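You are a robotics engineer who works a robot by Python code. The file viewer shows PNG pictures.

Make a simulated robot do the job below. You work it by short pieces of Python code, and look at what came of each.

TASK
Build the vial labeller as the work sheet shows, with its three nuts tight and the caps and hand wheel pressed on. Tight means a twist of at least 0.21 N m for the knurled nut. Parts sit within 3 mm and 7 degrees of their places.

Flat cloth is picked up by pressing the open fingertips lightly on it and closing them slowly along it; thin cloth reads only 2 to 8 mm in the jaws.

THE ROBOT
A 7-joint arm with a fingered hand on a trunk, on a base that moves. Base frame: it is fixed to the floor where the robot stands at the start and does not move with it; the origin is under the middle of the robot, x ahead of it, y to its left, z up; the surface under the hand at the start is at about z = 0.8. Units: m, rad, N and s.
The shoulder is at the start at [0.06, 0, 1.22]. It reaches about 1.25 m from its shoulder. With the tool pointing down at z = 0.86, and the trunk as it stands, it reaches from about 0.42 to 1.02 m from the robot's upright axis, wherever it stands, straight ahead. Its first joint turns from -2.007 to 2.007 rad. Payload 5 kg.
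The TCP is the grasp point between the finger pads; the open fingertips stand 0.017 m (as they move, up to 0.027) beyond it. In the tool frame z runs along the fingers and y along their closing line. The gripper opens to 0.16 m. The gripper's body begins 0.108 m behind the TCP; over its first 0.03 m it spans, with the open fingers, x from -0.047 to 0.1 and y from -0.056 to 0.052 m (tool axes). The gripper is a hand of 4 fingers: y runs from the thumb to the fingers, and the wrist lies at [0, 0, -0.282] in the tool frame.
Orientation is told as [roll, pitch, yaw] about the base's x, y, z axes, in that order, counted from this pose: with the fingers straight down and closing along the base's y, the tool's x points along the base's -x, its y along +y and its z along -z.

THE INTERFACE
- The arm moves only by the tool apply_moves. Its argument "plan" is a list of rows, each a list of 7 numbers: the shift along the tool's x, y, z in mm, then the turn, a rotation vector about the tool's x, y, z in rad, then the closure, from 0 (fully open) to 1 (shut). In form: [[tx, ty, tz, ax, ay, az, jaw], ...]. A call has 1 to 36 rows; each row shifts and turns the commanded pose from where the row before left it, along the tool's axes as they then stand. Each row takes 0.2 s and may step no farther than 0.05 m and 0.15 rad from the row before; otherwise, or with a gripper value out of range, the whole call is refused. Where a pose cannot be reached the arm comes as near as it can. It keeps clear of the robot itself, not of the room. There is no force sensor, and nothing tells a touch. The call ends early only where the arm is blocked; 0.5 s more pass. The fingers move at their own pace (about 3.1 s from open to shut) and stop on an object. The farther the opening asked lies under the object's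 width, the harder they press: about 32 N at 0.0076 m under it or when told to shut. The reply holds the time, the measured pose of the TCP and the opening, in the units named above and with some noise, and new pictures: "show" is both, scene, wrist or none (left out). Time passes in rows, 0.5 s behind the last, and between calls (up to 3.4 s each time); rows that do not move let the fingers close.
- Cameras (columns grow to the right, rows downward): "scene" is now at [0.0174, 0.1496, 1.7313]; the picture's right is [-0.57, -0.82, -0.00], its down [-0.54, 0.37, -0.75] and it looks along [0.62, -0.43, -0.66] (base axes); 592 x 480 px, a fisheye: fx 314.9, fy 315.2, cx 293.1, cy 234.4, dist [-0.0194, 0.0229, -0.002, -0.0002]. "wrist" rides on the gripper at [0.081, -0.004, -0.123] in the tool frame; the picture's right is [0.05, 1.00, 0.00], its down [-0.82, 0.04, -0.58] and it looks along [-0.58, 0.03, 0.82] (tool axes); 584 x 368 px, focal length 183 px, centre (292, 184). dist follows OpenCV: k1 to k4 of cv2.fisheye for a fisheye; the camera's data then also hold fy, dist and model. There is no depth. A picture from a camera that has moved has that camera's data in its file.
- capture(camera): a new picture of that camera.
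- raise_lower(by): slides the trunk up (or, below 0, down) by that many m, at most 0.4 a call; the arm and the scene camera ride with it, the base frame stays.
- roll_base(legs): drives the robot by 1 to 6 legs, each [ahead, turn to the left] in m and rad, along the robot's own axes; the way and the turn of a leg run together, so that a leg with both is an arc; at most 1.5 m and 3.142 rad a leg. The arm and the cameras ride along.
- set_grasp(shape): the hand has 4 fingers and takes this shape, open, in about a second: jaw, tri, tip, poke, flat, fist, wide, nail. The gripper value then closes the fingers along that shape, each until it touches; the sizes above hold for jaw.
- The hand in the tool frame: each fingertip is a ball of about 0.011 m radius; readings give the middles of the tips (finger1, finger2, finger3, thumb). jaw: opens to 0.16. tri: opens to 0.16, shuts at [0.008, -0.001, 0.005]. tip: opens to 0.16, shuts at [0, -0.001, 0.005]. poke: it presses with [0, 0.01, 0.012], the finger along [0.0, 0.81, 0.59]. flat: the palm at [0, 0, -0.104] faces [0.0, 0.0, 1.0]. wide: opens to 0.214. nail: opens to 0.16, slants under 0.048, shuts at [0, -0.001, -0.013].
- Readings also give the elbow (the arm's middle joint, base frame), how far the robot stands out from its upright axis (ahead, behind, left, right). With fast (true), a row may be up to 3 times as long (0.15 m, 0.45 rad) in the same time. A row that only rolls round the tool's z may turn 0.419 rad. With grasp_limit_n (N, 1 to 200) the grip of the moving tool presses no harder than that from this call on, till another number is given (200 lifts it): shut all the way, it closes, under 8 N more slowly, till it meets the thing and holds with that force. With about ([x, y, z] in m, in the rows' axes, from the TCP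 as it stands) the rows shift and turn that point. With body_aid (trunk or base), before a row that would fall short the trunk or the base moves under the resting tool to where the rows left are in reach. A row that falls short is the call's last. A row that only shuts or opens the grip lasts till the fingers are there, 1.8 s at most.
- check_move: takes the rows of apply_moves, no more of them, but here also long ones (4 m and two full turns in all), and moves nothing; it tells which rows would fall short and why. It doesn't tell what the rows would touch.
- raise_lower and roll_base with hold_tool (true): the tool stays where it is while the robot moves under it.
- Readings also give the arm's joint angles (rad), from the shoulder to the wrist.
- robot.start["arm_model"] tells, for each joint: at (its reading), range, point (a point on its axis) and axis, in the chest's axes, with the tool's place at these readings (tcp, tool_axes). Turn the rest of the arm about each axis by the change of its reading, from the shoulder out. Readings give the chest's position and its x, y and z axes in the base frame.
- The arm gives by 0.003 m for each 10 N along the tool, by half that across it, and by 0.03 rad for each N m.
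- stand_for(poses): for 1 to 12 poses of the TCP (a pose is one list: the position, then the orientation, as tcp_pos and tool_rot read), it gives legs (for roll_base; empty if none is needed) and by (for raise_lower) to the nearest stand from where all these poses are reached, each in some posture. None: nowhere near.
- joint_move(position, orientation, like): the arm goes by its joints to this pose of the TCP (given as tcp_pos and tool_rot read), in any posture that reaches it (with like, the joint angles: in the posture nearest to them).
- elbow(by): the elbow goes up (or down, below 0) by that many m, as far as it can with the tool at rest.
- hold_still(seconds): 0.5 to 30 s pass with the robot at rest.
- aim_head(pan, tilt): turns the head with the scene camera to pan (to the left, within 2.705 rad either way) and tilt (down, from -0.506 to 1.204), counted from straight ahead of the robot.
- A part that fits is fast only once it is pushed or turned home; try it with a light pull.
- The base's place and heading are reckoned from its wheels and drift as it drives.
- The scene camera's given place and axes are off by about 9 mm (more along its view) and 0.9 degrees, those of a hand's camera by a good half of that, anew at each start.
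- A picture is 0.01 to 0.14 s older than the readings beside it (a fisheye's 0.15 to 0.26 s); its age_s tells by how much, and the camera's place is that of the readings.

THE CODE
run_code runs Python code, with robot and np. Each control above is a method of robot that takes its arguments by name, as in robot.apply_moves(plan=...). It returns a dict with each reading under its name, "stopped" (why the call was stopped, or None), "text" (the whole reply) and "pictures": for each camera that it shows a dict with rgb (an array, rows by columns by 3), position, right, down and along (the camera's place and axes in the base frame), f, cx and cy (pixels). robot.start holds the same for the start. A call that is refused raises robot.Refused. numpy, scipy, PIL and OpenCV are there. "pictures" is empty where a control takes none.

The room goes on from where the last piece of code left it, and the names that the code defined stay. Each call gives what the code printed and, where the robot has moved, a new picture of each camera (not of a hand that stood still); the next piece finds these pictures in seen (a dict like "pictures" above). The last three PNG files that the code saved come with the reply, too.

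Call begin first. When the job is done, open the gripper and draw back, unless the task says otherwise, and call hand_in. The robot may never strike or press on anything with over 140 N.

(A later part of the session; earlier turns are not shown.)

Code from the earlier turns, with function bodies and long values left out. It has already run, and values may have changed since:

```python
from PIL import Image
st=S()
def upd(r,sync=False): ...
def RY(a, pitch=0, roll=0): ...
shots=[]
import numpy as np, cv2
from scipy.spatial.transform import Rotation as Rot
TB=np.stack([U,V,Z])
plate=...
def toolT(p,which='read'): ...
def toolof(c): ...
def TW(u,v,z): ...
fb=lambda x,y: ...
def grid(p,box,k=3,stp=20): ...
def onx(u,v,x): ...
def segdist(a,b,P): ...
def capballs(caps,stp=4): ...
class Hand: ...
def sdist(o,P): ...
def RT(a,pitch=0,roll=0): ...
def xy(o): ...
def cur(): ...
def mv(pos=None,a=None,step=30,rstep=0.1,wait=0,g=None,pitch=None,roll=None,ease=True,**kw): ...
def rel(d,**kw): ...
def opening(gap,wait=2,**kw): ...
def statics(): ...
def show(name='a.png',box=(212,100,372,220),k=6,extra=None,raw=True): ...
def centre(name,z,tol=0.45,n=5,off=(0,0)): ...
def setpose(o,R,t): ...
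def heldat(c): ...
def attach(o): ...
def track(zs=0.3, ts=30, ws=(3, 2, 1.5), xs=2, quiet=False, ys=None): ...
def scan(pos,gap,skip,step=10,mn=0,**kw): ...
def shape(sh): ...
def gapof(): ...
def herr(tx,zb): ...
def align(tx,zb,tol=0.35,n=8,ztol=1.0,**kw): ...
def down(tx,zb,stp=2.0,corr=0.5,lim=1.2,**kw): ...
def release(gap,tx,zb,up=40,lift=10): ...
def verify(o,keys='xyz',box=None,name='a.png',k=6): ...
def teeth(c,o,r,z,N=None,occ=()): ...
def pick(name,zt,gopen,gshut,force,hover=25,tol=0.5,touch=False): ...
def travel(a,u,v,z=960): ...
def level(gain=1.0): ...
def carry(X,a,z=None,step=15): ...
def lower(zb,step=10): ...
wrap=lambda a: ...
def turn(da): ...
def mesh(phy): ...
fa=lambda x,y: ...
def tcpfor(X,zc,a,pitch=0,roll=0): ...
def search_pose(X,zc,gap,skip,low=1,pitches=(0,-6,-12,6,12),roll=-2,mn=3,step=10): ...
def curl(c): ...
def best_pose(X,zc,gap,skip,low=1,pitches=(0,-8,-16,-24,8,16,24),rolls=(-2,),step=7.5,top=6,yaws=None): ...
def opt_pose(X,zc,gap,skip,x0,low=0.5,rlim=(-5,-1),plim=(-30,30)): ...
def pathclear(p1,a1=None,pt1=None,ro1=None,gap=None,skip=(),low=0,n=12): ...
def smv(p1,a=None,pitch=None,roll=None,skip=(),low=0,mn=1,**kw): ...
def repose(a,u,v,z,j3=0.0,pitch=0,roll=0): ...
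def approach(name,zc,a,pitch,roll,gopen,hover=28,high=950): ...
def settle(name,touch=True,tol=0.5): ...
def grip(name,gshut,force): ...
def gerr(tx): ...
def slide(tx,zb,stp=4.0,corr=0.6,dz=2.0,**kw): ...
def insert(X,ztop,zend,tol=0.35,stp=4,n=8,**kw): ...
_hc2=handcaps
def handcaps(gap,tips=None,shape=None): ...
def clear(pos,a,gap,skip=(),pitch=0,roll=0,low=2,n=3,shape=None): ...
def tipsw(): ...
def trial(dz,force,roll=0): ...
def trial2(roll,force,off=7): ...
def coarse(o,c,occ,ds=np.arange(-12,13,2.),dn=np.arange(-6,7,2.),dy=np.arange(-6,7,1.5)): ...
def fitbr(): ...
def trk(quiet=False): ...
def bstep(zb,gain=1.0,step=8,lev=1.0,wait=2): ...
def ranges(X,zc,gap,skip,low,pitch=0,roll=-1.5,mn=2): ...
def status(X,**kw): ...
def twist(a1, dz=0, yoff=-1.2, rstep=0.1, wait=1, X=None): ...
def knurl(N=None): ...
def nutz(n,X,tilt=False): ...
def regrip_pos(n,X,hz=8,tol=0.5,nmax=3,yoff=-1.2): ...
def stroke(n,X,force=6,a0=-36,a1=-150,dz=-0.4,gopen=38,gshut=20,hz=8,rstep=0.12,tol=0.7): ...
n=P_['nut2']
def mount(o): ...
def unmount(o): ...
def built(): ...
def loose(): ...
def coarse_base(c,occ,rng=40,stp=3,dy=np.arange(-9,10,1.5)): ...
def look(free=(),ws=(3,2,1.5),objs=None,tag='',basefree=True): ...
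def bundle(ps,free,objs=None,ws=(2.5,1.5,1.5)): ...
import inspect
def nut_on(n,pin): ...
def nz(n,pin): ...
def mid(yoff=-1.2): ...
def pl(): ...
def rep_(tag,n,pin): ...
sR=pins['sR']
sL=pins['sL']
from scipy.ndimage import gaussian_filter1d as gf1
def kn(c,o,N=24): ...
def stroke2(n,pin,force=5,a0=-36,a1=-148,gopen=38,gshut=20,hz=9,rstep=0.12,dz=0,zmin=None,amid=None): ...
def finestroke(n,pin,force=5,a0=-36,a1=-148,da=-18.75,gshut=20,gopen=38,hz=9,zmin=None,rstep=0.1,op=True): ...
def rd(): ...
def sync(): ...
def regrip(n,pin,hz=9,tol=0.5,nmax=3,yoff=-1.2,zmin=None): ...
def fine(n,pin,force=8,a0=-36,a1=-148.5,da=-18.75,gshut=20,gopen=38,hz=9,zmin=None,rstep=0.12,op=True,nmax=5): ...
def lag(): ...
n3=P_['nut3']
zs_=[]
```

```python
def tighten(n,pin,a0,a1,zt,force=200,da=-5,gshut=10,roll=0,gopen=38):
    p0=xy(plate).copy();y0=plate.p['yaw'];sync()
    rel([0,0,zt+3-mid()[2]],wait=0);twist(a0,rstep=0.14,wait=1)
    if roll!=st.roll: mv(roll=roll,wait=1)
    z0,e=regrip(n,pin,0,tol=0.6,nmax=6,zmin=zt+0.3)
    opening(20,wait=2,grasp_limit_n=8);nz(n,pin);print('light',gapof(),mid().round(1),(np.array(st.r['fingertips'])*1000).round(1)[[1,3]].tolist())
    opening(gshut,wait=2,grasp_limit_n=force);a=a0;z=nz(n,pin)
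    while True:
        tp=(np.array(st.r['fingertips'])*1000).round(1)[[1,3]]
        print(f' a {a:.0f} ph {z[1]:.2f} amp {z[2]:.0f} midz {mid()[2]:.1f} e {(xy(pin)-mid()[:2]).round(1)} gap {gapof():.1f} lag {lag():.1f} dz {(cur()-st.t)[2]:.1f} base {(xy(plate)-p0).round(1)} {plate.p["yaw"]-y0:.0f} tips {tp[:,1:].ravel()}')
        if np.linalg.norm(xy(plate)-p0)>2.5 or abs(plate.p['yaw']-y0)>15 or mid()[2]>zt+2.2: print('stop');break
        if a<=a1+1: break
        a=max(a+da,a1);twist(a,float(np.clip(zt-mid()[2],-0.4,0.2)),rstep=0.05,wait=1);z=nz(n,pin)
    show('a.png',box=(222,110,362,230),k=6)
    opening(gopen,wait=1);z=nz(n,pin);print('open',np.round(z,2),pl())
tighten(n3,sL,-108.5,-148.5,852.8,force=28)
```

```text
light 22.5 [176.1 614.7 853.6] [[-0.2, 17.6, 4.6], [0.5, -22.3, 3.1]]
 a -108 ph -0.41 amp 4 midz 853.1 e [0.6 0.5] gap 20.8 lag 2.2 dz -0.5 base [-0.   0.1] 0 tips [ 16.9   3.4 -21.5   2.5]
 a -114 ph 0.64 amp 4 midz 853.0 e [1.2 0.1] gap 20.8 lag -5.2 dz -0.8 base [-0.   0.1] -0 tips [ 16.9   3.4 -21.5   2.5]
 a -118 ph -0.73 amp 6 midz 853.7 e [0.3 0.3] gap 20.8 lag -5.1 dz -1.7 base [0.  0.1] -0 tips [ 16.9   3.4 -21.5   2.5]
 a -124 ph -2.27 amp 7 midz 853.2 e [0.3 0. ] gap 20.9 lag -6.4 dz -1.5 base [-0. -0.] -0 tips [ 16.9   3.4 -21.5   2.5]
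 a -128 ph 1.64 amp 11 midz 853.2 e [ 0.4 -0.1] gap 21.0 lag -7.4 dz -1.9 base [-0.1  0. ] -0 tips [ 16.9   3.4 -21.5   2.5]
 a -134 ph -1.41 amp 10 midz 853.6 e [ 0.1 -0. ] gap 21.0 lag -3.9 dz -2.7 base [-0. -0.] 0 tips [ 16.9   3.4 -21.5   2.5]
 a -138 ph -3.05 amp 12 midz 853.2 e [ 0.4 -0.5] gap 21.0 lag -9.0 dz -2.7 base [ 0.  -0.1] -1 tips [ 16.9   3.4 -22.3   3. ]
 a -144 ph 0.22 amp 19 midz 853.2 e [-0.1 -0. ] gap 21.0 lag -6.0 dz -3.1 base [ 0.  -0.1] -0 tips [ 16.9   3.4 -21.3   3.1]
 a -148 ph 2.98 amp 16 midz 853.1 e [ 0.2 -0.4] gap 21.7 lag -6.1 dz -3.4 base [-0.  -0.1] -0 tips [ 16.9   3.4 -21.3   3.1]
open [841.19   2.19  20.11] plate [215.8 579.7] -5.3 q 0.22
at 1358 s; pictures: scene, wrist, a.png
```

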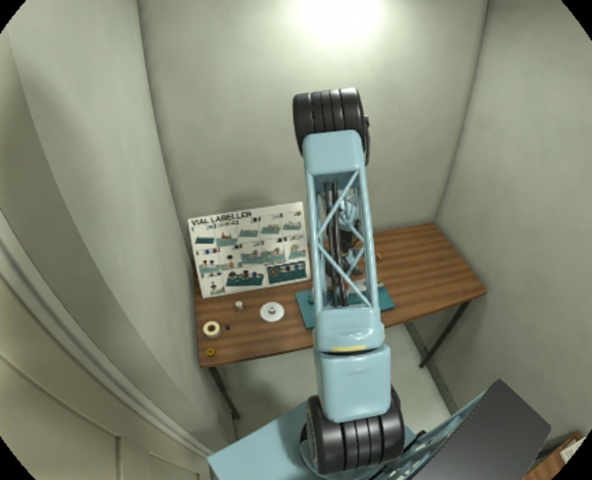

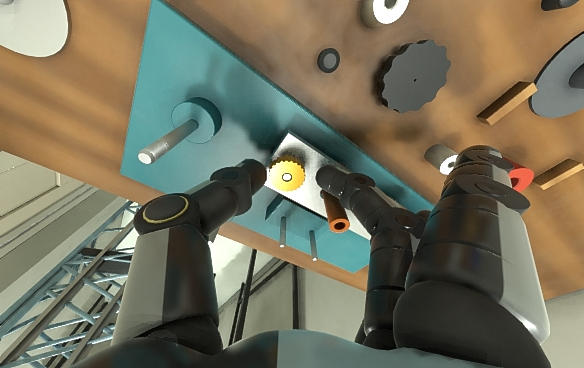

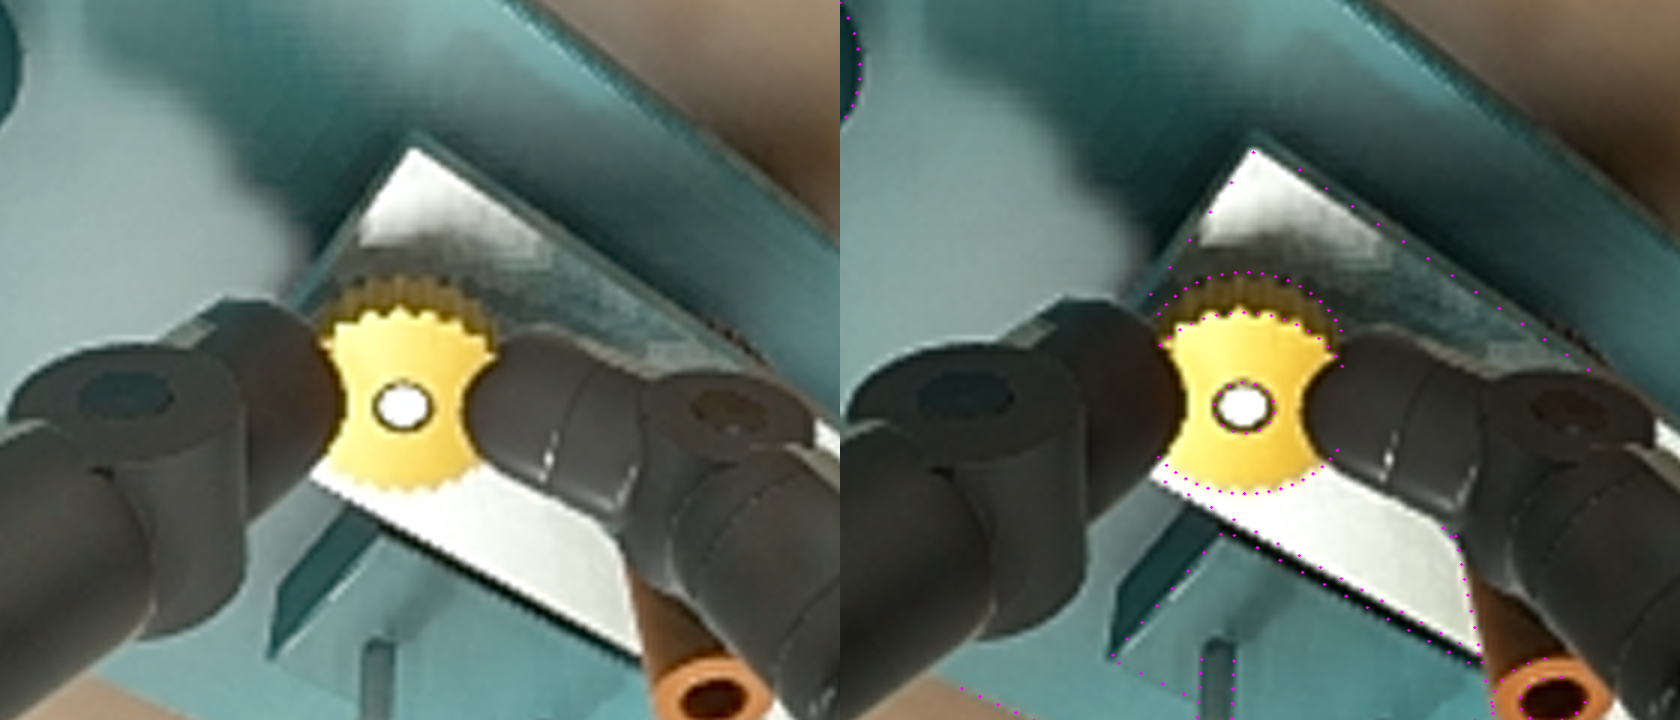

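```python
def kn2(c,o,half=42,N=24,zb=None):
    b=o.pose()[1].copy()
    if zb is not None: b[2]=zb
    d=(c.C-b)[:2];t0=np.arctan2(d[1],d[0]);t=t0+np.radians(np.linspace(-half,half,200));w=np.hanning(200);F=0
    for r in (13.6,14.0,14.4):
        P=b+np.array([0,0,14.])+r*np.stack([np.cos(t),np.sin(t),0*t],1);uv=c.proj(P).astype(np.float32)
        v=cv2.remap(c.rgb.astype(np.float32),uv[None,:,0],uv[None,:,1],cv2.INTER_CUBIC)[0][:,:2].mean(1);v=v-gf1(v,25,mode='nearest')
        F=F+(v*w*np.exp(-1j*N*t)).sum()/w.sum()/3
    return -np.angle(F),abs(F)
def yawof(s): 
    y=(TB@s['cmd'][1])[:,1];return np.degrees(np.arctan2(-y[1],-y[0]))
for i,s in enumerate(shots[-62:]):
    if 'cam' in s: print(i,round(yawof(s)),round(s['gap']*1000,1),np.round(kn2(s['cam'],n3,zb=841.6),2),round((s['tips'][1][1]-s['tips'][3][1])*1000,1),round(toolof(s['cam'])[0][2]-5,1))
```

```text
0 -36 36.9 [-1.43  5.46] 61.9 854.7
1 -36 36.9 [-1.35  6.77] 61.9 854.7
2 -36 36.9 [-1.4   6.73] 61.9 854.6
3 -36 36.9 [-1.38  5.21] 61.9 854.4
4 -36 25.3 [-1.51  4.28] 47.3 854.0
5 -55 24.7 [-0.89  3.96] 45.0 853.8
6 -74 24.7 [-2.34  6.35] 45.0 853.8
7 -92 24.6 [2.78 5.85] 45.0 853.7
8 -111 21.1 [-1.74  7.56] 40.2 853.4
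9 -130 20.3 [-1.04 12.38] 42.0 854.3
10 -148 20.1 [-2.3 24.7] 42.0 854.1
11 -36 38.7 [-2.72  5.84] 60.6 854.9
12 -36 38.8 [-2.84  5.02] 60.6 853.8
13 -36 38.8 [-2.83  5.63] 60.6 853.7
14 -36 38.8 [-2.82  5.07] 60.6 854.6
15 -36 38.8 [-2.9   5.71] 60.6 854.4
16 -36 25.6 [-2.75  4.81] 45.9 854.2
17 -55 25.0 [-2.4   3.76] 45.9 854.2
18 -74 25.0 [-2.73  5.48] 45.9 854.0
19 -92 25.2 [-2.59  4.11] 45.7 854.0
20 -111 25.4 [2.72 6.02] 45.7 854.3
21 -130 26.2 [ 2.33 14.15] 47.4 854.6
22 -148 26.4 [ 2.54 23.79] 47.2 854.5
23 -36 39.0 [2.24 5.62] 60.6 854.1
24 -36 39.0 [2.21 5.3 ] 60.6 854.8
25 -36 39.0 [2.2  5.58] 60.6 854.7
26 -36 25.3 [2.27 4.42] 45.3 854.5
27 -55 24.7 [2.24 3.34] 45.3 854.4
28 -74 24.6 [-0.67  5.13] 46.8 854.5
29 -92 24.1 [-0.86  4.89] 45.7 854.7
30 -111 24.2 [-1.07  5.23] 46.4 854.6
31 -130 23.0 [-1.06 13.94] 43.8 853.7
32 -148 21.6 [-1.04 24.27] 44.0 854.3
33 -148 37.6 [-0.94 21.23] 61.6 854.1
34 -148 37.6 [-0.95 22.03] 61.6 854.1
35 -103 37.6 [-1.05  7.37] 61.3 854.1
36 -103 17.4 [-1.93  5.06] 38.9 854.2
37 -109 17.4 [-2.17  6.49] 38.4 854.2
38 -114 17.3 [3.1  5.68] 38.9 854.1
39 -119 17.3 [2.87 5.82] 38.4 854.5
40 -124 17.6 [3.06 8.02] 38.4 854.9
41 -128 17.6 [3.01 9.37] 38.4 854.9
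42 -134 17.5 [ 2.95 12.77] 37.2 855.3
43 -138 15.5 [1.47 2.01] 28.4 861.4
44 -143 15.0 [0.52 2.93] 28.4 861.6
45 -148 15.3 [-1.28  8.5 ] 28.4 861.6
46 -148 48.9 [-1.28 19.04] 75.5 853.7
47 -148 48.9 [-1.27 19.03] 75.5 853.7
48 -109 38.3 [-1.26  6.49] 62.0 856.5
49 -109 38.3 [-1.28  7.49] 62.0 853.5
50 -109 38.3 [-1.19  7.45] 62.0 853.3
51 -109 22.5 [-1.02  5.73] 39.9 853.6
52 -109 20.8 [-1.28  5.54] 38.4 853.2
53 -114 20.8 [-1.54  6.32] 38.4 853.0
54 -119 20.8 [-2.88  5.58] 38.4 853.7
55 -124 20.9 [1.95 8.36] 38.4 853.2
56 -128 21.0 [-0.17 10.54] 38.4 853.2
57 -134 21.0 [-2.22 16.8 ] 38.4 853.6
58 -138 21.0 [ 2.44 16.68] 39.2 853.2
59 -143 21.0 [ 0.17 19.53] 38.2 853.2
60 -148 21.7 [ 2.94 23.55] 38.2 853.1
61 -148 40.3 [ 2.32 16.19] 63.0 852.3
at 1358 s; pictures: none, as the robot has not moved
```

```python
def nz(n,pin):
    nut_on(n,pin);look([(n,'z',2)],ws=(3,2,1.5));ph=kn2(st.c,n);return n.pose()[1][2],ph[0],ph[1]
tighten(n3,sL,-103.5,-148.5,853.2,force=30)
```

```text
light 21.4 [176.9 614.8 853.3] [[-0.5, 18.2, 5.2], [0.2, -22.0, 2.4]]
 a -104 ph -2.22 amp 5 midz 853.1 e [0.1 0.3] gap 21.2 lag 5.4 dz 2.7 base [0.  0.3] 0 tips [ 16.8   5.  -20.9   3.1]
 a -108 ph -2.30 amp 4 midz 853.1 e [0.1 0.3] gap 21.1 lag -1.0 dz 2.7 base [-0.   0.3] 0 tips [ 16.8   5.  -20.9   3.1]
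 a -114 ph -2.34 amp 5 midz 853.1 e [-0.7  0.4] gap 21.1 lag -6.0 dz 2.8 base [-0.   0.2] 0 tips [ 16.8   5.  -20.9   3.1]
 a -118 ph -2.70 amp 3 midz 853.3 e [-0.7  0.6] gap 21.1 lag -8.9 dz 2.8 base [0.  0.2] -0 tips [ 16.8   5.  -20.9   3.1]
 a -124 ph -2.68 amp 8 midz 853.5 e [-0.5  0.5] gap 21.1 lag -11.8 dz 2.4 base [0.  0.1] -0 tips [ 16.8   5.  -20.9   3.1]
 a -128 ph -2.45 amp 11 midz 853.7 e [-2.3  1.9] gap 21.0 lag -5.9 dz 1.9 base [-0.   0.1] -0 tips [ 16.8   5.  -20.9   3.1]
 a -134 ph -2.36 amp 9 midz 853.7 e [-2.7  2.8] gap 20.7 lag -6.5 dz 1.5 base [0.1 0.1] -0 tips [ 16.8   5.  -20.9   3.1]
 a -138 ph -2.36 amp 11 midz 853.6 e [-3.2  3.6] gap 20.7 lag -11.2 dz 1.3 base [0.1 0.1] -0 tips [ 16.8   5.  -20.9   3.1]
 a -144 ph -2.34 amp 19 midz 853.1 e [-4.3  6. ] gap 19.9 lag -3.8 dz 1.4 base [0.1 0. ] -0 tips [ 15.8   4.4 -20.1   1.4]
 a -148 ph -2.50 amp 14 midz 853.1 e [-4.5  6.8] gap 19.9 lag -5.0 dz 1.5 base [ 0.1 -0. ] -1 tips [ 15.    3.5 -20.1   1.4]
open [841.4   -2.71  18.94] plate [215.8 579.7] -5.5 q 0.25
at 1373 s; pictures: scene, wrist, a.png
```

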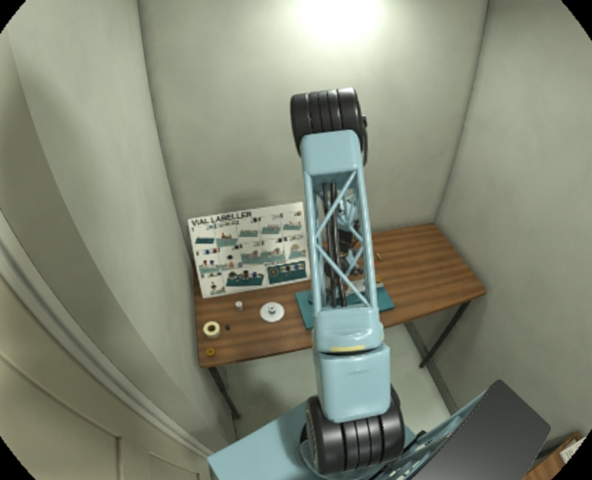

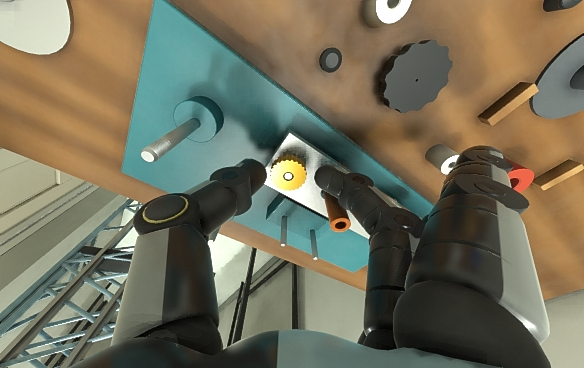

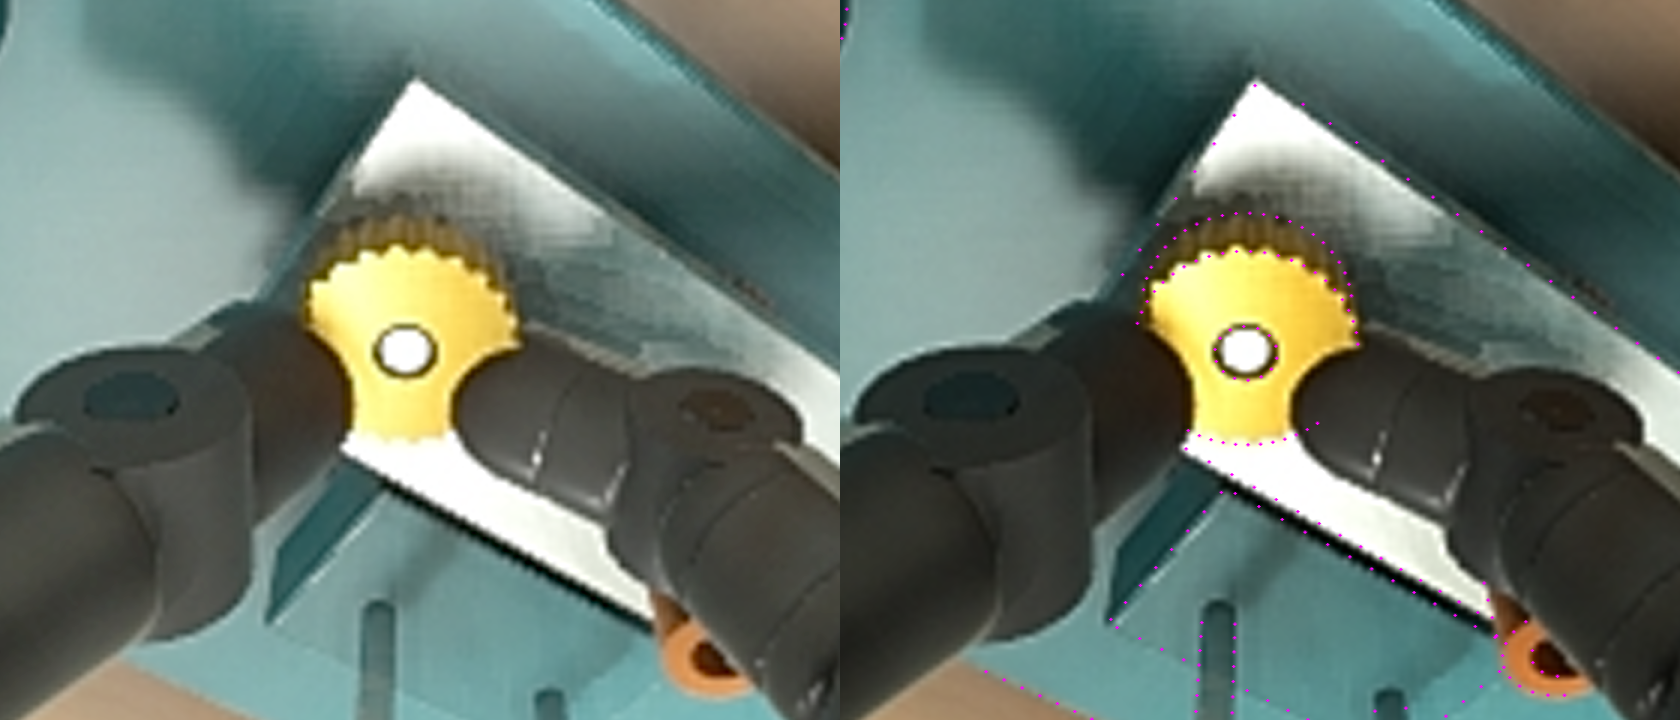

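```python
for i,s in enumerate(shots[-20:]):
    if 'cam' in s: print(i,round(yawof(s)),round(s['gap']*1000,1),np.round(kn2(s['cam'],n3,zb=841.6),2),round((s['tips'][1][1]-s['tips'][3][1])*1000,1),(toolof(s['cam'])[0]).round(1),(TB@s['cmd'][0]*1000).round(1),toolT(s)[0].round(1))
print(st.r['text'])
idx=[i for i,s in enumerate(shots) if 'cam' in s and np.linalg.norm(toolof(s['cam'])[0][:2]-xy(sR))<6][-48:]
for i in idx:
    s=shots[i];print(i,round(yawof(s)),round(s['gap']*1000,1),np.round(kn2(s['cam'],n,zb=841.6),2),round((s['tips'][1][1]-s['tips'][3][1])*1000,1),(toolof(s['cam'])[0]).round(1))
```

```text
0 -134 21.0 [-2.2  16.03] 38.4 [177.8 615.8 858.6] [178.1 616.  855.9] [177.3 615.7 857.2]
1 -138 21.0 [ 2.46 15.84] 39.2 [177.6 616.1 858.2] [178.2 615.9 855.5] [177.2 616.  857.2]
2 -143 21.0 [ 0.19 18.59] 38.2 [178.1 615.6 858.2] [178.2 615.8 855.1] [177.6 615.5 857.2]
3 -148 21.7 [ 2.97 22.57] 38.2 [177.8 615.9 858.1] [178.3 615.8 854.7] [177.2 615.8 856.9]
4 -148 40.3 [ 2.35 15.22] 63.0 [179.9 616.  857.3] [178.3 615.8 854.7] [178.9 616.3 857. ]
5 -103 39.3 [1.96 6.87] 62.3 [177.6 617.3 858.9] [179.1 616.5 861.2] [177.  617.9 858.1]
6 -103 39.3 [1.83 4.72] 62.3 [177.1 615.6 858.7] [178.9 615.7 860.9] [177.2 616.1 858.3]
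7 -103 39.3 [2.01 4.46] 62.3 [177.3 616.  858.2] [179.1 616.2 860.8] [177.4 616.6 857.9]
8 -103 21.4 [3.01 3.82] 40.2 [177.2 615.9 858.3] [179.1 616.2 860.8] [177.3 616.5 857.9]
9 -103 21.2 [-2.61  4.2 ] 37.7 [177.2 615.9 858.1] [179.1 616.2 860.8] [177.3 616.5 857.8]
10 -109 21.1 [-2.69  4.29] 37.7 [177.2 615.9 858.1] [179.2 616.2 860.9] [176.7 614.9 857.9]
11 -114 21.1 [-2.63  4.91] 37.7 [178.1 615.7 858.1] [179.2 616.1 860.9] [176.5 615.3 857.4]
12 -119 21.1 [-2.88  4.56] 37.7 [178.4 615.5 858.3] [179.3 616.1 861. ] [176.7 615.1 857.5]
13 -124 21.1 [-2.92  8.1 ] 37.7 [178.2 615.4 858.5] [179.4 616.  861. ] [176.6 615.  857.8]
14 -128 21.0 [-2.56 10.34] 37.7 [180.  613.9 858.7] [179.5 616.  860.6] [179.5 613.1 858.5]
15 -134 20.7 [-2.54 11.76] 37.7 [180.7 613.  858.7] [179.6 615.9 860.2] [179.4 614.1 858.5]
16 -138 20.7 [-2.64 16.8 ] 37.7 [181.2 612.1 858.5] [179.7 615.8 859.8] [180.3 612.8 857.9]
17 -143 19.9 [-2.57 20.63] 35.9 [182.4 609.6 858.1] [179.7 615.7 859.5] [183.  610.8 857.8]
18 -148 19.9 [-2.63 18.57] 35.1 [182.7 608.6 858.1] [179.8 615.6 859.6] [182.7 609.6 857.4]
19 -148 39.2 [-2.69 15.01] 61.3 [179.2 615.1 858. ] [179.8 615.6 859.6] [178.2 615.  857.9]
time_s: 1373.0
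tcp_pos: [0.5128, -0.3834, 0.8579]
tool_rot: [0.004, 0.0, -2.948]
finger_gap: 0.0392
shape: tip
fingertips: [[0.0302, 0.1239, -0.0131], [-0.0002, 0.0297, 0.006], [-0.0303, 0.1244, -0.0146], [-0.0006, -0.0316, 0.0039]]
joint angles: [0.476, 0.791, -0.278, 1.983, 0.482, 0.429, 0.26]
elbow: [0.3931, -0.1871, 1.5419]
joints allow a turn about the tool's z of: [3.316, -4.712]
trunk travel left (down, up): [-0.575, 0.415]
robot x, y, heading: [-0.0009, 0.0019, 0.001]
stands out: [0.619, 0.31, 0.35, 0.528]
chest position: [0.0009, 0.0006, 1.2206]
chest axes: [[1.0, -0.0001, -0.0001], [0.0001, 1.0, 0.0001], [0.0001, -0.0001, 1.0]]
head pan, tilt: [-0.604, 0.717]
468 -74 25.1 [-2.03  3.77] 45.6 [356.2 614.9 858.7]
469 -92 25.0 [-2.07  2.26] 45.6 [356.2 614.9 858.6]
470 -111 24.8 [-2.13  2.03] 45.6 [356.5 615.5 859.3]
471 -130 24.9 [-3.01  7.4 ] 46.3 [356.4 615.6 859.4]
472 -149 24.8 [-2.79 10.91] 45.6 [357.3 614.6 859. ]
473 -149 39.4 [-2.7  13.09] 63.8 [357.  615.1 859. ]
474 -149 39.4 [-2.7  13.16] 63.8 [357.  615.1 858.9]
475 -149 39.4 [-2.67 13.37] 63.8 [357.  615.1 858.9]
476 -104 37.9 [3.1  2.42] 61.1 [355.6 616.5 859. ]
477 -104 37.9 [-3.11  2.83] 61.1 [356.7 615.2 858.8]
478 -104 26.3 [-3.14  2.71] 45.8 [357.4 614.6 858.2]
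479 -109 26.6 [2.94 2.3 ] 45.2 [357.2 614.5 857.8]
480 -114 26.4 [2.95 2.11] 44.2 [357.9 614.3 857.8]
481 -119 26.4 [2.54 2.71] 44.2 [357.3 614.4 857.8]
482 -124 26.4 [0.54 2.93] 44.2 [357.3 614.3 857.9]
483 -129 26.4 [-0.97  6.5 ] 44.2 [357.5 614.1 858.2]
484 -134 26.4 [-2.57  8.75] 44.2 [357.3 614.1 858.2]
485 -139 26.4 [2.08 7.39] 44.2 [357.4 614.1 858.2]
486 -144 26.4 [0.37 8.59] 44.2 [357.5 614.  858.3]
487 -149 26.4 [-1.29 10.4 ] 44.2 [357.6 613.7 858.3]
488 -149 37.8 [-1.05  8.7 ] 58.8 [358.9 614.3 859. ]
489 -149 37.8 [-1.07  8.47] 58.8 [358.9 614.3 859. ]
490 -149 37.8 [-1.09  8.58] 58.8 [358.9 614.3 859. ]
491 -109 38.9 [-1.62  1.78] 59.0 [358.  615.  860.8]
492 -114 38.9 [-1.43  3.32] 59.0 [358.5 614.4 861.1]
493 -119 38.9 [-1.45  2.84] 59.0 [358.7 614.8 860.5]
494 -124 38.9 [-1.17  3.44] 59.0 [358.8 614.6 860.5]
495 -129 38.9 [-1.08  4.55] 59.0 [358.9 613.8 860.2]
496 -134 38.9 [-1.13  7.4 ] 59.0 [359.4 614.3 860.8]
497 -139 38.9 [-0.97  5.71] 59.0 [357.8 614.2 860.2]
498 -144 38.9 [-0.97  7.29] 59.0 [358.3 614.3 861.5]
499 -149 38.9 [-0.96  9.1 ] 59.0 [358.6 613.1 861. ]
500 -104 38.9 [-1.48  2.04] 59.0 [358.5 614.8 860.7]
501 -104 38.9 [-1.73  2.74] 59.0 [357.2 615.4 860.4]
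502 -104 38.9 [-1.6   2.45] 59.0 [357.2 615.4 859.2]
503 -104 25.5 [-1.64  2.34] 43.9 [357.1 615.  858.5]
504 -109 25.5 [-1.56  2.43] 43.9 [357.2 614.9 858.4]
505 -114 25.9 [-1.76  2.23] 43.9 [356.5 615.  858.6]
506 -119 25.9 [-1.99  2.3 ] 43.9 [356.7 614.9 858.9]
507 -124 25.4 [3.03 2.14] 43.9 [356.8 614.7 859.4]
508 -129 25.4 [1.43 7.  ] 43.9 [357.2 614.5 859.9]
509 -134 25.4 [-0.59  9.24] 43.9 [357.4 614.5 859.8]
510 -139 25.4 [-1.25  7.88] 43.9 [358.7 613.4 860. ]
511 -144 24.9 [-1.27  8.68] 43.3 [360.  612.  860.7]
512 -149 24.1 [-1.12 12.96] 42.2 [360.1 611.6 862.7]
513 -149 39.1 [-0.95  8.75] 61.4 [358.7 614.1 859.1]
514 -149 39.1 [-0.92  8.84] 61.4 [358.7 614.1 859.1]
515 -149 39.1 [-0.98 11.19] 61.4 [358.5 614.7 877.9]
at 1373 s; pictures: none, as the robot has not moved
```

```python
sync();rel([0,0,3],wait=0);twist(-40,rstep=0.14,wait=2);A=[];PH=[]
for a in np.arange(-44,-81,-4):
    twist(a,0,rstep=0.05,wait=1);PH.append(nz(n3,sL)[1]);A.append(lag())
print('free lag',np.round(A,1),'phase',np.round(PH,2))
def tighten(n,pin,a0,a1,zt,forces=(6,14,26),da=-4,gshut=12,gopen=38,hz=0):
    p0=xy(plate).copy();y0=plate.p['yaw'];sync()
    rel([0,0,zt+3-mid()[2]],wait=0);twist(a0+4,rstep=0.14,wait=0);twist(a0,rstep=0.05,wait=1)
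    z,e=regrip(n,pin,hz,tol=0.5,nmax=6,zmin=zt+0.2);a=a0
    def pr(tag):
        tp=(np.array(st.r['fingertips'])*1000).round(1)[[1,3]];e=RT(st.yaw).T@np.r_[xy(pin)-mid()[:2],0]
        print(f' {tag} a {a:.0f} ph {z[1]:.2f} amp {z[2]:.0f} midz {mid()[2]:.1f} e {e[:2].round(1)} gap {gapof():.1f} lag {lag():.1f} d {(cur()-st.t).round(1)} base {(xy(plate)-p0).round(1)} {plate.p["yaw"]-y0:.0f} tips {tp[:,1:].ravel()}')
    pr('open')
    for f in forces: opening(gshut,wait=2,grasp_limit_n=f);z=nz(n,pin);pr(f'F{f}')
    while a>a1+1:
        if np.linalg.norm(xy(plate)-p0)>2.5 or abs(plate.p['yaw']-y0)>15 or mid()[2]>zt+2.2 or np.linalg.norm(xy(pin)-mid()[:2])>3: print('stop');break
        a=max(a+da,a1);twist(a,float(np.clip(zt-mid()[2],-0.4,0.2)),rstep=0.05,wait=1);z=nz(n,pin);pr('')
    show('a.png',box=(222,110,362,230),k=6)
    opening(gopen,wait=1);z=nz(n,pin);pr('open')
tighten(n3,sL,-40,-80,853.3)
```

```text
free lag [ 0.5  0.7 -4.3  0.4  1.6 -1.6  1.1  2.4 -1.4  2.6] phase [-2.82 -2.77 -2.82 -3.02 -2.7  -2.7  -2.75 -2.74 -2.72 -2.72]
 open a -40 ph -2.71 amp 4 midz 853.6 e [ 0.7 -0.1] gap 39.1 lag 1.3 d [-0.  -0.5 -0.4] base [0.  0.3] -0 tips [ 29.7   6.  -31.6   3.9]
 F6 a -40 ph -3.05 amp 2 midz 854.0 e [1.6 0.7] gap 20.2 lag 1.0 d [-1.2 -0.7 -0.8] base [0.  0.3] 0 tips [ 19.    4.7 -22.2   4.2]
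 F14 a -40 ph -3.00 amp 2 midz 853.8 e [3.4 0.7] gap 18.5 lag 1.1 d [-2.4 -2.  -0.6] base [0.  0.3] 0 tips [ 18.2   5.7 -20.5   3.3]
 F26 a -40 ph -3.03 amp 1 midz 853.2 e [4.7 0.9] gap 18.4 lag 0.7 d [-3.3 -2.9 -0. ] base [-0.   0.3] 0 tips [ 17.    4.6 -20.5   3.1]
stop
 open a -40 ph -2.20 amp 3 midz 853.6 e [0.7 0.4] gap 36.6 lag 1.4 d [-0.4 -0.2 -0.5] base [0.  0.3] -0 tips [ 29.1   6.1 -31.6   3.3]
at 1397 s; pictures: scene, wrist, a.png
```

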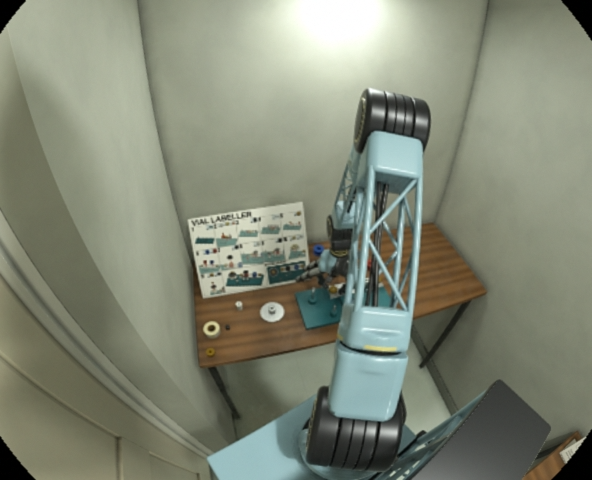

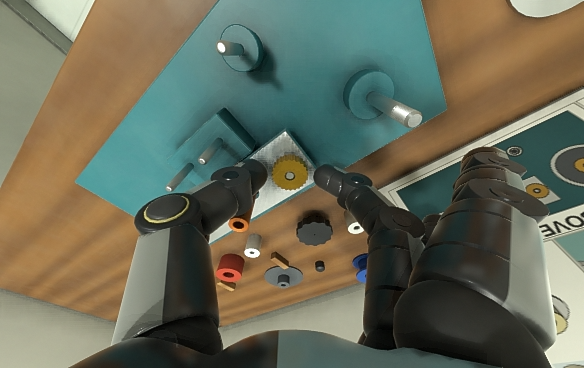

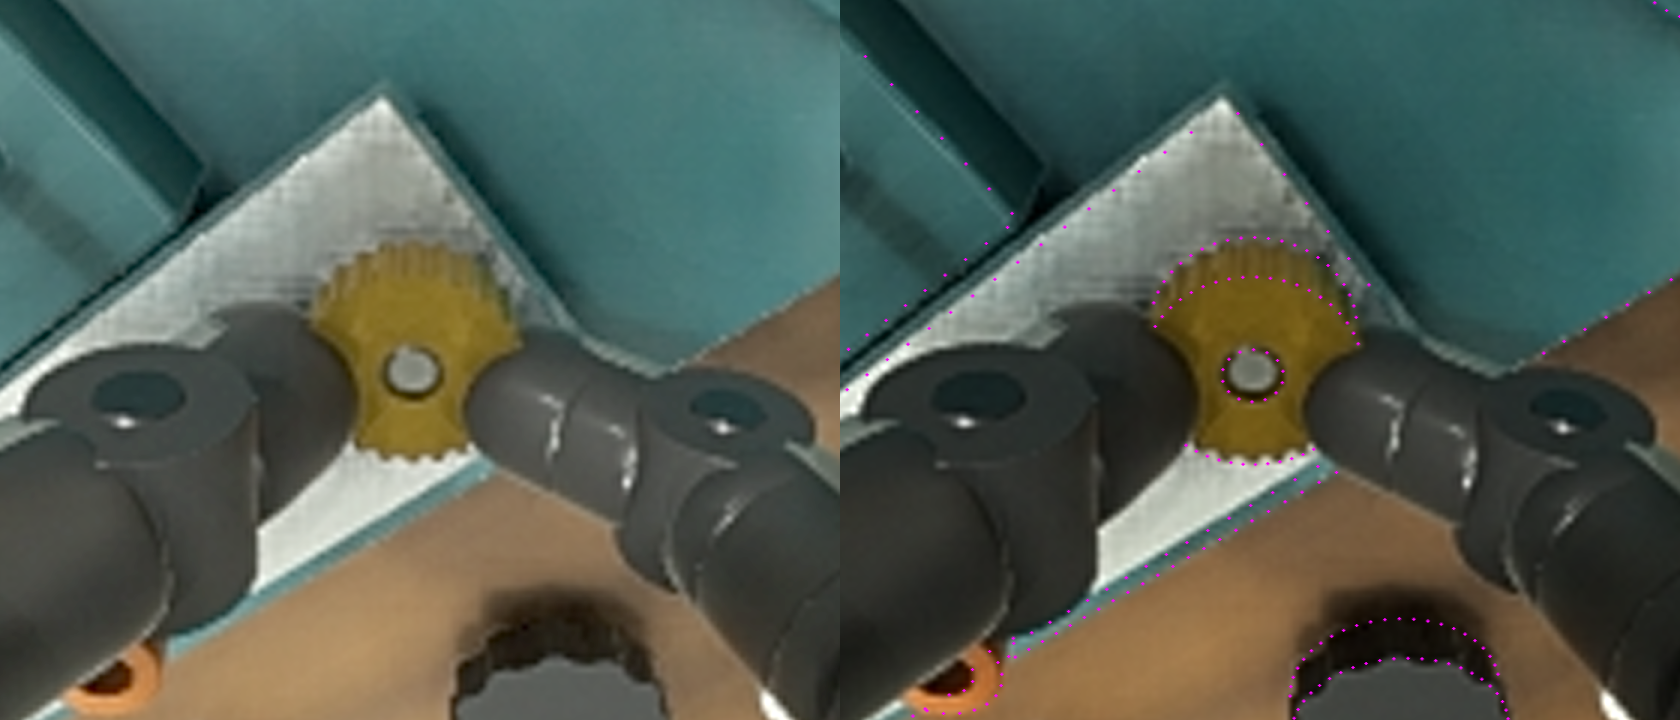

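```python
sync();rel([0,0,20],step=8);mv([*cur()[:2],935],a=-90,step=20,wait=1)
opening(160,wait=0,grasp_limit_n=200);shape('tri')
for g in (60,40,30,25,20,12):
    r=opening(g,wait=2);print(g,r['finger_gap'],(np.array(r['fingertips'])*1000).round(1).tolist())
    if g==25: c=robot.capture(camera='wrist');Image.fromarray(c['pictures']['wrist']['rgb']).resize((1168,736),Image.LANCZOS).save('a.png')
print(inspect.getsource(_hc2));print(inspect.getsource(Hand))
```

```text
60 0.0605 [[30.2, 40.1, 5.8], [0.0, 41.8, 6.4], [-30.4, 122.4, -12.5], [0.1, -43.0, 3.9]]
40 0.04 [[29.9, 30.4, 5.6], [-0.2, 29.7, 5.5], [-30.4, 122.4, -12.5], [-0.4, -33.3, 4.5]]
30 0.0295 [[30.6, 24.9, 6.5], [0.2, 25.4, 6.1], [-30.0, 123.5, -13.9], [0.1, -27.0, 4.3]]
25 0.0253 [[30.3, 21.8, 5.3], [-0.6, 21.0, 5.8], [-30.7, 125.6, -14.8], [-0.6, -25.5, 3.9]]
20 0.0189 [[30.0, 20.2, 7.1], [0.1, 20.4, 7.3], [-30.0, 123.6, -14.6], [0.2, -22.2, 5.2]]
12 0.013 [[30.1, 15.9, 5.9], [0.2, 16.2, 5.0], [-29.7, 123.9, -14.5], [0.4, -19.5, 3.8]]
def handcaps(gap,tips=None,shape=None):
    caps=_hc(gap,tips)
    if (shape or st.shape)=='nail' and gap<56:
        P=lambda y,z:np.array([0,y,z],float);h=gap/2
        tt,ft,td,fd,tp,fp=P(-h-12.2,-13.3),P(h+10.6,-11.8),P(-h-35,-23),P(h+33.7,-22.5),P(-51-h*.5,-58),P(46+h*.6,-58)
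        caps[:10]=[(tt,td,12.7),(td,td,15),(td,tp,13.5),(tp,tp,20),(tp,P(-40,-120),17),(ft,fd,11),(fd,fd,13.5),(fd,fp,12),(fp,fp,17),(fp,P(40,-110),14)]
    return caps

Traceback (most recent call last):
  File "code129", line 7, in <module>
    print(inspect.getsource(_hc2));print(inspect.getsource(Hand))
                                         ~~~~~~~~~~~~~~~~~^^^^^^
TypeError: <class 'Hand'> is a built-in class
at 1415 s; pictures: scene, wrist, a.png
```

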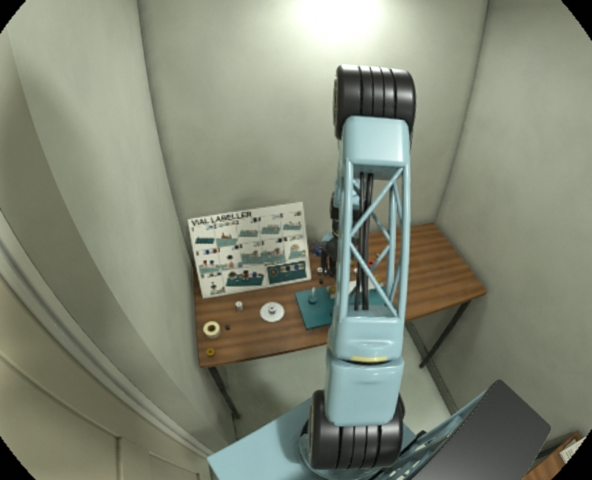

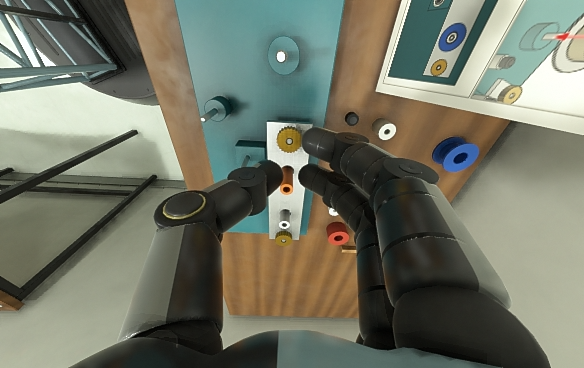

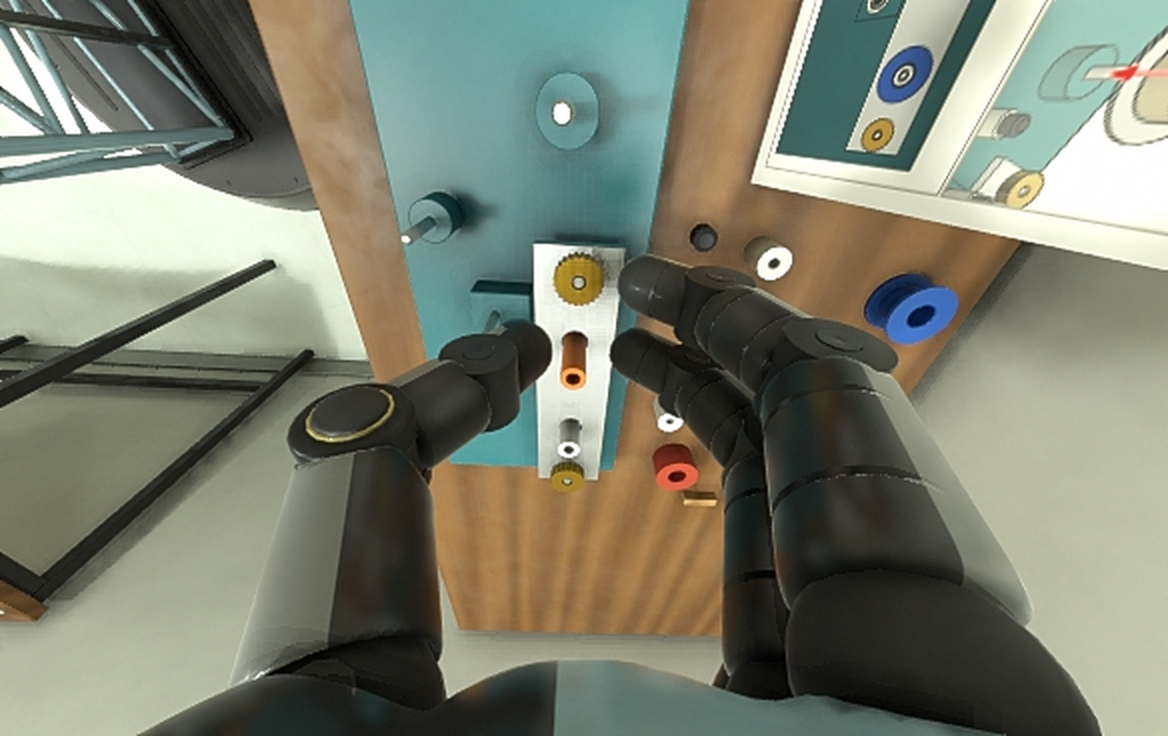

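```python
_hc3=handcaps
def handcaps(gap,tips=None,shape=None):
    sh=shape or st.shape
    if sh=='tri':
        caps=_hc2(gap,tips,'tip');d=np.zeros(3)
        return caps+[(a+[30,0,0],b+[30,0,0],r) for a,b,r in caps[5:10]]
    return _hc3(gap,tips,shape)
GQ=np.array([0,-1.2,5.])
def mid(yoff=None): return st.t+st.Rt@GQ
def twist(a1,dz=0,yoff=None,rstep=0.1,wait=1,dxy=(0,0)):
    q=GQ.copy()
    if yoff is not None: q[1]=yoff
    c=cur()+RT(st.yaw,st.pitch,st.roll)@q;n=max(1,int(np.ceil(abs(np.radians(a1-st.yaw))/rstep)))
    rows=[];pp,RR=st.p,st.R;a0=st.yaw
    for i in range(1,n+1):
        a=a0+(a1-a0)*i/n;R=RY(a,st.pitch,st.roll);p=TW(*(c+np.r_[dxy,dz]*i/n-RT(a,st.pitch,st.roll)@q))
        rows.append([*map(float,RR.T@(p-pp)*1000),*map(float,Rot.from_matrix(RR.T@R).as_rotvec()),float(st.g)]);pp,RR=p,R
    rows+=[[0,0,0,0,0,0,float(st.g)]]*wait
    while rows:
        r=robot.apply_moves(plan=rows[:36]);rows=rows[36:];upd(r)
        if r['stopped']: upd(r,True);raise RuntimeError(r['text'])
    st.p,st.R,st.yaw=pp,RR,a1
GQ=np.array([11,-3,5.]);XL=xy(sL)
for a in range(-55,-135,-10):
    t=np.r_[XL,853.4]-RT(a)@GQ
    print(a,clear(t,a,36,['nut3','bridge'],0,0,2,shape='jaw'),clear(t,a,36,['nut3','bridge'],0,0,2,shape='tip'))
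opening(38,wait=1)
t=np.r_[XL,880]-RT(-75)@GQ;mv([t[0],t[1],935],a=-75,step=20);mv(t,step=15,wait=2);print(np.round(nz(n3,sL),2),mid().round(1),pl())
show('a.png',box=(212,90,372,220),k=5)
```

```text
-55 [('orange', 7.6), ('block', 9.9), ('r2', 12.7)] [('sheet', 5.5), ('orange', 7.6), ('block', 9.9)]
-65 [('block', 7.3), ('r2', 8.6), ('sL', 13.7)] [('block', 7.3), ('r2', 8.6), ('sL', 13.7)]
-75 [('block', 5.5), ('r2', 6.7), ('sL', 13.7)] [('block', 5.5), ('r2', 6.7), ('sheet', 10.1)]
-85 [('block', 4.9), ('r2', 7.5), ('sL', 13.7)] [('block', 4.9), ('r2', 7.5), ('sL', 13.7)]
-95 [('block', 6.1), ('orange', 10.4), ('r2', 10.8)] [('block', 6.1), ('r2', 10.8), ('sL', 13.7)]
-105 [('orange', 1.8), ('pO', 5.7), ('block', 8.8)] [('block', 8.8), ('sL', 13.7), ('r2', 15.9)]
-115 [('orange', -7.0), ('pO', -3.0), ('block', 12.4)] [('block', 12.4), ('sL', 13.7), ('orange', 14.9)]
-125 [('orange', -15.6), ('pO', -11.3), ('sL', 13.7)] [('orange', 11.7), ('sL', 13.7), ('pO', 15.4)]
[841.82  -2.     2.37] [175.5 615.  880. ] plate [215.6 580.1] -5.4 q 0.20
at 1419 s; pictures: scene, wrist, a.png
```

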